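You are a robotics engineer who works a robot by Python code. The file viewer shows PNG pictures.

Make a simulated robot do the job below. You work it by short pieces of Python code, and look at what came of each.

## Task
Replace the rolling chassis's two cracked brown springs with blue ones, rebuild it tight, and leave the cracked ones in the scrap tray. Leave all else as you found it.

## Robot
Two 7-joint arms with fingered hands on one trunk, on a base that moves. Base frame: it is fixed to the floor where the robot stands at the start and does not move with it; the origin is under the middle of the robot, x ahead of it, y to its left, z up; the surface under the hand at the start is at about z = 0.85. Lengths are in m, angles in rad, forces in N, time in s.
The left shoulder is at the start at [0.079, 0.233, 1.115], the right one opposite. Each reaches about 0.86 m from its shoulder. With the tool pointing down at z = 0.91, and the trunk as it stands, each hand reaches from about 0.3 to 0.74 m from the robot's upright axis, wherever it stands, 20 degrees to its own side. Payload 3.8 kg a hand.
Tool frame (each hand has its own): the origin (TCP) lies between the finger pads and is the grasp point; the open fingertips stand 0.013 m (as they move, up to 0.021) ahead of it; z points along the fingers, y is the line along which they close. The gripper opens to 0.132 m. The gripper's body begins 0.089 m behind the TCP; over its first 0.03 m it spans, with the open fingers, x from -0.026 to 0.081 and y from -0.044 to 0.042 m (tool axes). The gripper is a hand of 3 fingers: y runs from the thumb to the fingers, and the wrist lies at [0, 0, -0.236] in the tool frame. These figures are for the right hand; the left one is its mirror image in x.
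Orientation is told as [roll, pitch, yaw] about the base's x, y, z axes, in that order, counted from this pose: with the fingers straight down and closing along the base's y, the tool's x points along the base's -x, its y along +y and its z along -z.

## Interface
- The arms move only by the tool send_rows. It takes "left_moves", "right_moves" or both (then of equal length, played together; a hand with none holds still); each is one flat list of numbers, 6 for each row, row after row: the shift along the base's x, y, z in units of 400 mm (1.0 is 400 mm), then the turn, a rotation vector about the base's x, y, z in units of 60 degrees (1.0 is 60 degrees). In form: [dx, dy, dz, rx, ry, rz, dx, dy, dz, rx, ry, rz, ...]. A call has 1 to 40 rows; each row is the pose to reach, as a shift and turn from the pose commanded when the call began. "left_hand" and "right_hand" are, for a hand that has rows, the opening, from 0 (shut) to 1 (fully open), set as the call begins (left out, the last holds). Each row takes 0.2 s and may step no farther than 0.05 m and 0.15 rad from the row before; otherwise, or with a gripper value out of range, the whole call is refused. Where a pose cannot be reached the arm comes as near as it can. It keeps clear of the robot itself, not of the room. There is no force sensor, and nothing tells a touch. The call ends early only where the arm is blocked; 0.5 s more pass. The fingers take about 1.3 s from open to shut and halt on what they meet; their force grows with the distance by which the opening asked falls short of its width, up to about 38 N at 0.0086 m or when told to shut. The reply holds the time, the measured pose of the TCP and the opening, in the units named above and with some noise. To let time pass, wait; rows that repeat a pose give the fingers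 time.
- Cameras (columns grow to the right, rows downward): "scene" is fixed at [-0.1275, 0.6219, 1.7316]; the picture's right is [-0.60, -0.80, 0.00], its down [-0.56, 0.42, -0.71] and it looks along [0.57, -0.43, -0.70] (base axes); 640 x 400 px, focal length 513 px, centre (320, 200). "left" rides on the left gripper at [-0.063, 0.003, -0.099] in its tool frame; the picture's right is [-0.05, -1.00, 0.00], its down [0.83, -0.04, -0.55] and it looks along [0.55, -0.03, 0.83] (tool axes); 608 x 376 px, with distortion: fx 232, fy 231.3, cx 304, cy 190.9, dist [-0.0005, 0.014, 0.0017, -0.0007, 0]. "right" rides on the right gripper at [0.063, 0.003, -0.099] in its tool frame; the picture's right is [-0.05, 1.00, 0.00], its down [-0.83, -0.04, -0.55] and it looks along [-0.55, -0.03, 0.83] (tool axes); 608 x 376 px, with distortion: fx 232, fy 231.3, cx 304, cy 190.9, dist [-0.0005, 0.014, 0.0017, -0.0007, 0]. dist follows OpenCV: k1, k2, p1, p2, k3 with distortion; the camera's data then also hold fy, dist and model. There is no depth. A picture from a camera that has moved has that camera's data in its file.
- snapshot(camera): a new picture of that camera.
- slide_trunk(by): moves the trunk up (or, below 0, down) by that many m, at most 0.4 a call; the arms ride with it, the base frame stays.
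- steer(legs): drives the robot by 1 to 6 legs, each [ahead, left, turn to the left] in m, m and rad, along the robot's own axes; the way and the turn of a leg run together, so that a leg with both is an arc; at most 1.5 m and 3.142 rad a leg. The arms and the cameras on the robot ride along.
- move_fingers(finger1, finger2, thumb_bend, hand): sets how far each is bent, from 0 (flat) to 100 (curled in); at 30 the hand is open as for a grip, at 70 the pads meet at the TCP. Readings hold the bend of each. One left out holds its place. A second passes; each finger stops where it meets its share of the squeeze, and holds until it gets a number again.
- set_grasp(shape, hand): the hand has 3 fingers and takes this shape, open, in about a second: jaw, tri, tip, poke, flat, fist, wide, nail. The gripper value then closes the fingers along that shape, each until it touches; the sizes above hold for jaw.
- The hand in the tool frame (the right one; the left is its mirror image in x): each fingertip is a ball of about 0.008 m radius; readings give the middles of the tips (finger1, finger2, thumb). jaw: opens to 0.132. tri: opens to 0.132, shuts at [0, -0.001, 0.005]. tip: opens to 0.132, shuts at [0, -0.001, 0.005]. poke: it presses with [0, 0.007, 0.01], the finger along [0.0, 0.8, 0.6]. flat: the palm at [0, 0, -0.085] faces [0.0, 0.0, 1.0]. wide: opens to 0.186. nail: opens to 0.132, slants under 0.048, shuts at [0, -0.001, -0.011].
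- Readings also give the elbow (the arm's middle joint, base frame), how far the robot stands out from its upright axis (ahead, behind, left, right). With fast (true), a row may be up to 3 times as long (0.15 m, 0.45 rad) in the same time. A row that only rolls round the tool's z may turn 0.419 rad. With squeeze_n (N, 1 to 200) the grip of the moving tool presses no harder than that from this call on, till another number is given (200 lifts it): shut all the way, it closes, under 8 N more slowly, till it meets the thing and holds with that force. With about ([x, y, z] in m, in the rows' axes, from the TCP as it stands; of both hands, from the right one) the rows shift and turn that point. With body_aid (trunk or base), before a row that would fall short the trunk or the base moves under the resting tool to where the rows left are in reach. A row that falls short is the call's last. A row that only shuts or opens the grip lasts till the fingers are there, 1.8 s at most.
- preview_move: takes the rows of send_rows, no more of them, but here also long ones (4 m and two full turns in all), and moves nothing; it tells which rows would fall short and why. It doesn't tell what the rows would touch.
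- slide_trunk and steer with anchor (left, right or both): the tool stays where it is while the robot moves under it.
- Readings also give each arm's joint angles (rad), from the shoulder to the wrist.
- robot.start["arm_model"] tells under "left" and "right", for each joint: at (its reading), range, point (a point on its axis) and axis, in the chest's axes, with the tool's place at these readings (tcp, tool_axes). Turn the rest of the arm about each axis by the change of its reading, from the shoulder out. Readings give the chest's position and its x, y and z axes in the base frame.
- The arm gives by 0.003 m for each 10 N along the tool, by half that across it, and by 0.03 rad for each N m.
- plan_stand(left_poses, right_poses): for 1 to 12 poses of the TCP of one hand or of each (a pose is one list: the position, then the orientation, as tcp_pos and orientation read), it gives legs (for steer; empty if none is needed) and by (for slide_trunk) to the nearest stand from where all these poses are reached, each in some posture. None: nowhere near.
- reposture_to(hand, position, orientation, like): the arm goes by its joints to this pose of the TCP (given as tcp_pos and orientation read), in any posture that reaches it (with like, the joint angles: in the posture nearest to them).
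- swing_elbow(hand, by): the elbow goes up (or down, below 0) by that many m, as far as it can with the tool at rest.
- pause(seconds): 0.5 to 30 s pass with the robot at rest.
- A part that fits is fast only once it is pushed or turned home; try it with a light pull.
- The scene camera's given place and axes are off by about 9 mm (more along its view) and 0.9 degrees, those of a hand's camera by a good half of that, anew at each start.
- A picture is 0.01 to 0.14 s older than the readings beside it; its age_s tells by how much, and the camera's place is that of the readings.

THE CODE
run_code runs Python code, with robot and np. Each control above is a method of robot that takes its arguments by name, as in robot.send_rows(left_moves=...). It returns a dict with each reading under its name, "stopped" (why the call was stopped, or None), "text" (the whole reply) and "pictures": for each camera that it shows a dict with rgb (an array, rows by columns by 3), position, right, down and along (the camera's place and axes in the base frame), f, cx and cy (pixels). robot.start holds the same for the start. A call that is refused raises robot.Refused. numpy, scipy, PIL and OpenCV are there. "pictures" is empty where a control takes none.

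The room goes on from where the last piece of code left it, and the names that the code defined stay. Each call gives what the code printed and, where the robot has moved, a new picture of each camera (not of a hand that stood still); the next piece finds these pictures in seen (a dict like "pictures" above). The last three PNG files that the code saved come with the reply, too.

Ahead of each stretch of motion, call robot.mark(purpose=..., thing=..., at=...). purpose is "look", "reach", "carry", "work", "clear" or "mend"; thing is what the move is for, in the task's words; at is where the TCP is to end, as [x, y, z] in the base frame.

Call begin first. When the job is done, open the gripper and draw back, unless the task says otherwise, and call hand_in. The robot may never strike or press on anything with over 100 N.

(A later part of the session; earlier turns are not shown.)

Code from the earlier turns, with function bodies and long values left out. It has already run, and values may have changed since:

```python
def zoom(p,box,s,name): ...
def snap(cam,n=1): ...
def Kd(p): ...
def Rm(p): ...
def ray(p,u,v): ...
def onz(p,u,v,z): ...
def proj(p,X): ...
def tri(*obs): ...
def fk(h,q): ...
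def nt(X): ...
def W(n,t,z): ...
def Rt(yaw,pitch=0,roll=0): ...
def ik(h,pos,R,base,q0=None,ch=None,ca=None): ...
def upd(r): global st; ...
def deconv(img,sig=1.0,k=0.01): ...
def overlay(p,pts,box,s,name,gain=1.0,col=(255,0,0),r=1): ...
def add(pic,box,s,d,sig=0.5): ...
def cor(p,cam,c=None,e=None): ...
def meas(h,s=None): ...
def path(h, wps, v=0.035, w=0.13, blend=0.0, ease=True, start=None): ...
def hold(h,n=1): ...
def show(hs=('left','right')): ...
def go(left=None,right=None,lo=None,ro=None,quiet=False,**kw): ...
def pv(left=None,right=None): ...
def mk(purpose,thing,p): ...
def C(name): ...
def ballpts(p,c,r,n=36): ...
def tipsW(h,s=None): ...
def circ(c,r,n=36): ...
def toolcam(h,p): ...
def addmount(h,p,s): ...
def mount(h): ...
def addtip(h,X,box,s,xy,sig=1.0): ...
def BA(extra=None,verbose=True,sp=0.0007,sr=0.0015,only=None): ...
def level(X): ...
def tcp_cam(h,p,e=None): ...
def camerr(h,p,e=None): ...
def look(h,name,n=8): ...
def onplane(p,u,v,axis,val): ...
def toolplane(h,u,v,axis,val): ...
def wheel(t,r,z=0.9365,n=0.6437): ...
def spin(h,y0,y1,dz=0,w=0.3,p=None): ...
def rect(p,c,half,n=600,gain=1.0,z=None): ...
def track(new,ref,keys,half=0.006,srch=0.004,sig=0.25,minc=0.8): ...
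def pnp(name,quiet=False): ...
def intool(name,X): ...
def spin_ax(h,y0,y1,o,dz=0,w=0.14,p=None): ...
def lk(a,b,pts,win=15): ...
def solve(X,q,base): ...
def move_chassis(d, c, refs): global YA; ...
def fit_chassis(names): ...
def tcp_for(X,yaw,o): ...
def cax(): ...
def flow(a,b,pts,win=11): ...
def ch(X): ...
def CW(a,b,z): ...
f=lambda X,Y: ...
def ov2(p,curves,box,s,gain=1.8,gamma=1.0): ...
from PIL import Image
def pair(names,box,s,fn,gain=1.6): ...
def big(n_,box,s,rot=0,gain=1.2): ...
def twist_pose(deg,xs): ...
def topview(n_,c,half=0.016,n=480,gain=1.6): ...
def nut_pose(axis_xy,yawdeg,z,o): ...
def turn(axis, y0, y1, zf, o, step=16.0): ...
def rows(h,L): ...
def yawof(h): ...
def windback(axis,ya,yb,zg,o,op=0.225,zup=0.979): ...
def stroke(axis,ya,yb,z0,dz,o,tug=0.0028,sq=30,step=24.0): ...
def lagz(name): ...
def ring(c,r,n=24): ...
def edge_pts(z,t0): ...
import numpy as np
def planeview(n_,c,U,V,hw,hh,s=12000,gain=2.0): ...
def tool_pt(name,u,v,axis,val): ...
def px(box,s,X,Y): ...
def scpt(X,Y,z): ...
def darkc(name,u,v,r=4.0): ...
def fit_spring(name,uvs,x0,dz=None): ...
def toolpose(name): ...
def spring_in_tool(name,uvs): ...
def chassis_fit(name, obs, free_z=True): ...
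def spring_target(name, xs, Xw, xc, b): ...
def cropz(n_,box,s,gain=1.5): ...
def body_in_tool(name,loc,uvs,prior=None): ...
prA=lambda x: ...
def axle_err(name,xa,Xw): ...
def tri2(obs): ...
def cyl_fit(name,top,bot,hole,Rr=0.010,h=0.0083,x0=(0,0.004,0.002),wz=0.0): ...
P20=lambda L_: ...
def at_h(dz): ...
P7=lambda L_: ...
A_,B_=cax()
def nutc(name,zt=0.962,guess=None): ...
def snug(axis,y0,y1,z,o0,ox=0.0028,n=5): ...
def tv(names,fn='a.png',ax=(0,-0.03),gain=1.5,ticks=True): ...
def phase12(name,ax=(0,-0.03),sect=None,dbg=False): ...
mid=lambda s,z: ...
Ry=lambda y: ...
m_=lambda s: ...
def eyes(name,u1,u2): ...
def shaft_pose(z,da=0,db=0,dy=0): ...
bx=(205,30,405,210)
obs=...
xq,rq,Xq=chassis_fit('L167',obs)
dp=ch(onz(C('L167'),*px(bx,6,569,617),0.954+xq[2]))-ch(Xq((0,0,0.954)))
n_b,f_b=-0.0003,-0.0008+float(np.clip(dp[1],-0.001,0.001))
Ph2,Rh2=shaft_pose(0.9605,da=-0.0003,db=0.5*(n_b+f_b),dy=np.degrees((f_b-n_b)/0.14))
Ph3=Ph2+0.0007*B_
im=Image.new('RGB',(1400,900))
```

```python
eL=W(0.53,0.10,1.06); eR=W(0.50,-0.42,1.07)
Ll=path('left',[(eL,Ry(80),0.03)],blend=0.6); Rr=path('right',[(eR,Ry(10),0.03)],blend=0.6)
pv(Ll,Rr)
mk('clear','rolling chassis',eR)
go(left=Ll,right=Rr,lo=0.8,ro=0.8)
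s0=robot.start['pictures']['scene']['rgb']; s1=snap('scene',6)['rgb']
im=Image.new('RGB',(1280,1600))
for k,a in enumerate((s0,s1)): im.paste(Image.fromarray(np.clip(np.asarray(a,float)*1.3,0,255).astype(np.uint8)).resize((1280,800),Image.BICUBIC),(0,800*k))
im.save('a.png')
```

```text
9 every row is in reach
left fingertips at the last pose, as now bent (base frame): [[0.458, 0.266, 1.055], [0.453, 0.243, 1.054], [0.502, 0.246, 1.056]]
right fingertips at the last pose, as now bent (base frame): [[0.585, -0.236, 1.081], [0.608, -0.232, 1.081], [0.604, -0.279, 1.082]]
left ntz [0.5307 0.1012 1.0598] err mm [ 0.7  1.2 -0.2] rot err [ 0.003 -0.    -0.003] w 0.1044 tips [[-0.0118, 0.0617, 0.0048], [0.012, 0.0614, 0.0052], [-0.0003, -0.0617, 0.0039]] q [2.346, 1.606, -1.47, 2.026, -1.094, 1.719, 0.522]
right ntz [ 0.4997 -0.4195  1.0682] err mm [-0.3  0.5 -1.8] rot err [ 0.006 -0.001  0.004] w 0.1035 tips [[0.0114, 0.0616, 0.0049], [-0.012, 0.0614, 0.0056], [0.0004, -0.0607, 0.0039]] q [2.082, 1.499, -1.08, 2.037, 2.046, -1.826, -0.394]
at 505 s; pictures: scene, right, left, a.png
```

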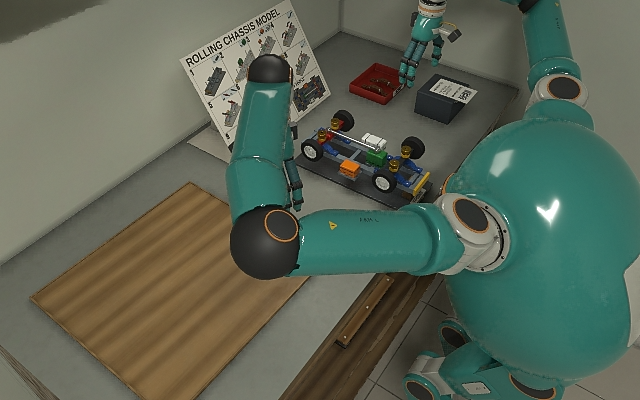

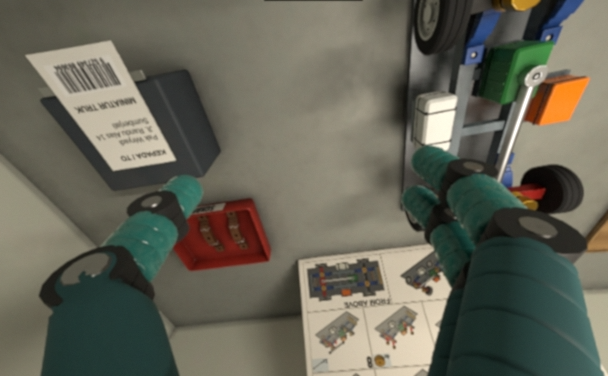

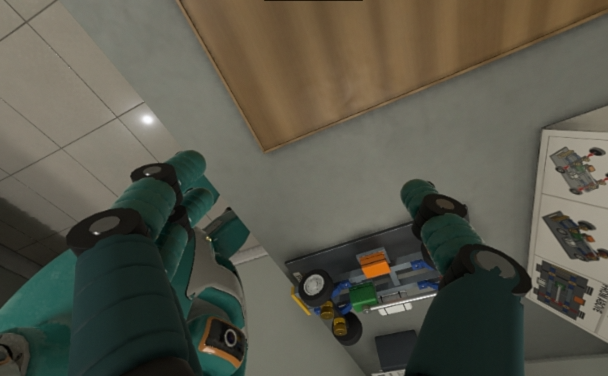

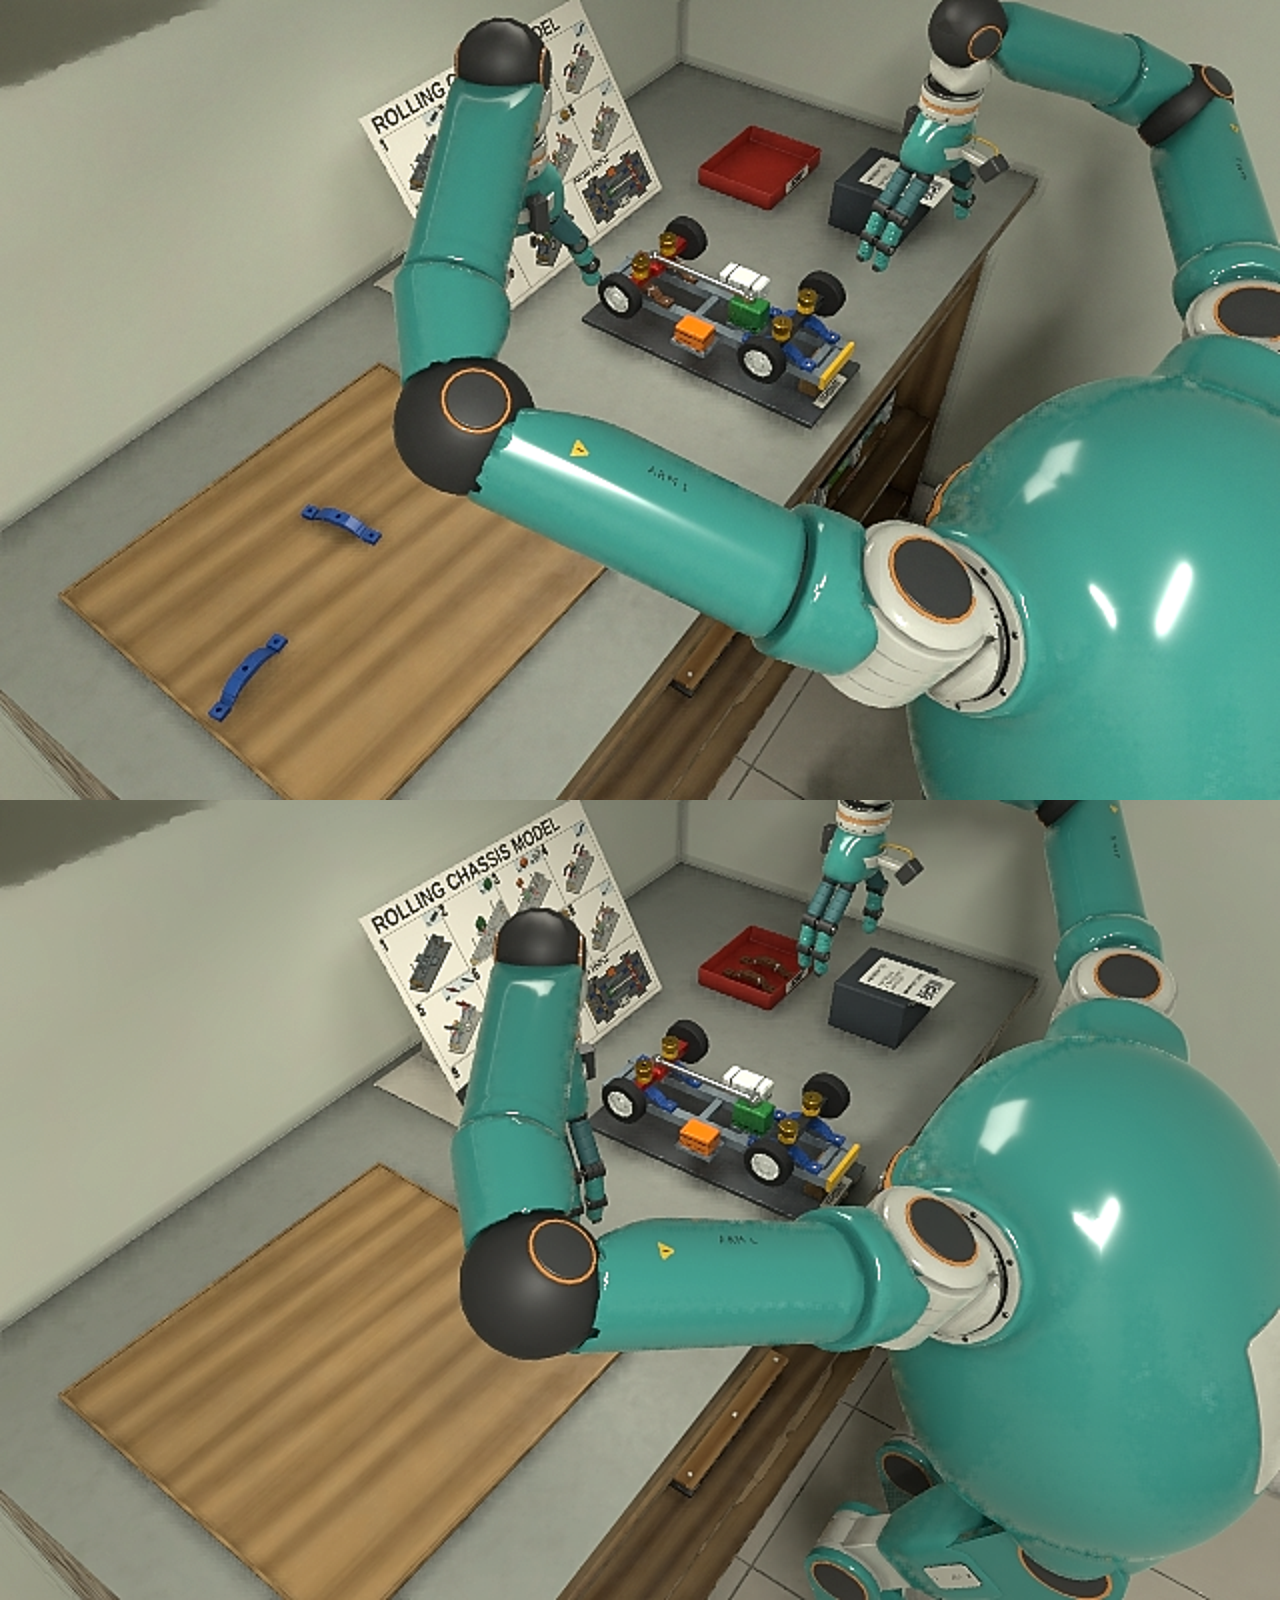

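Request:
hand_in()

```text
Handed in.
```

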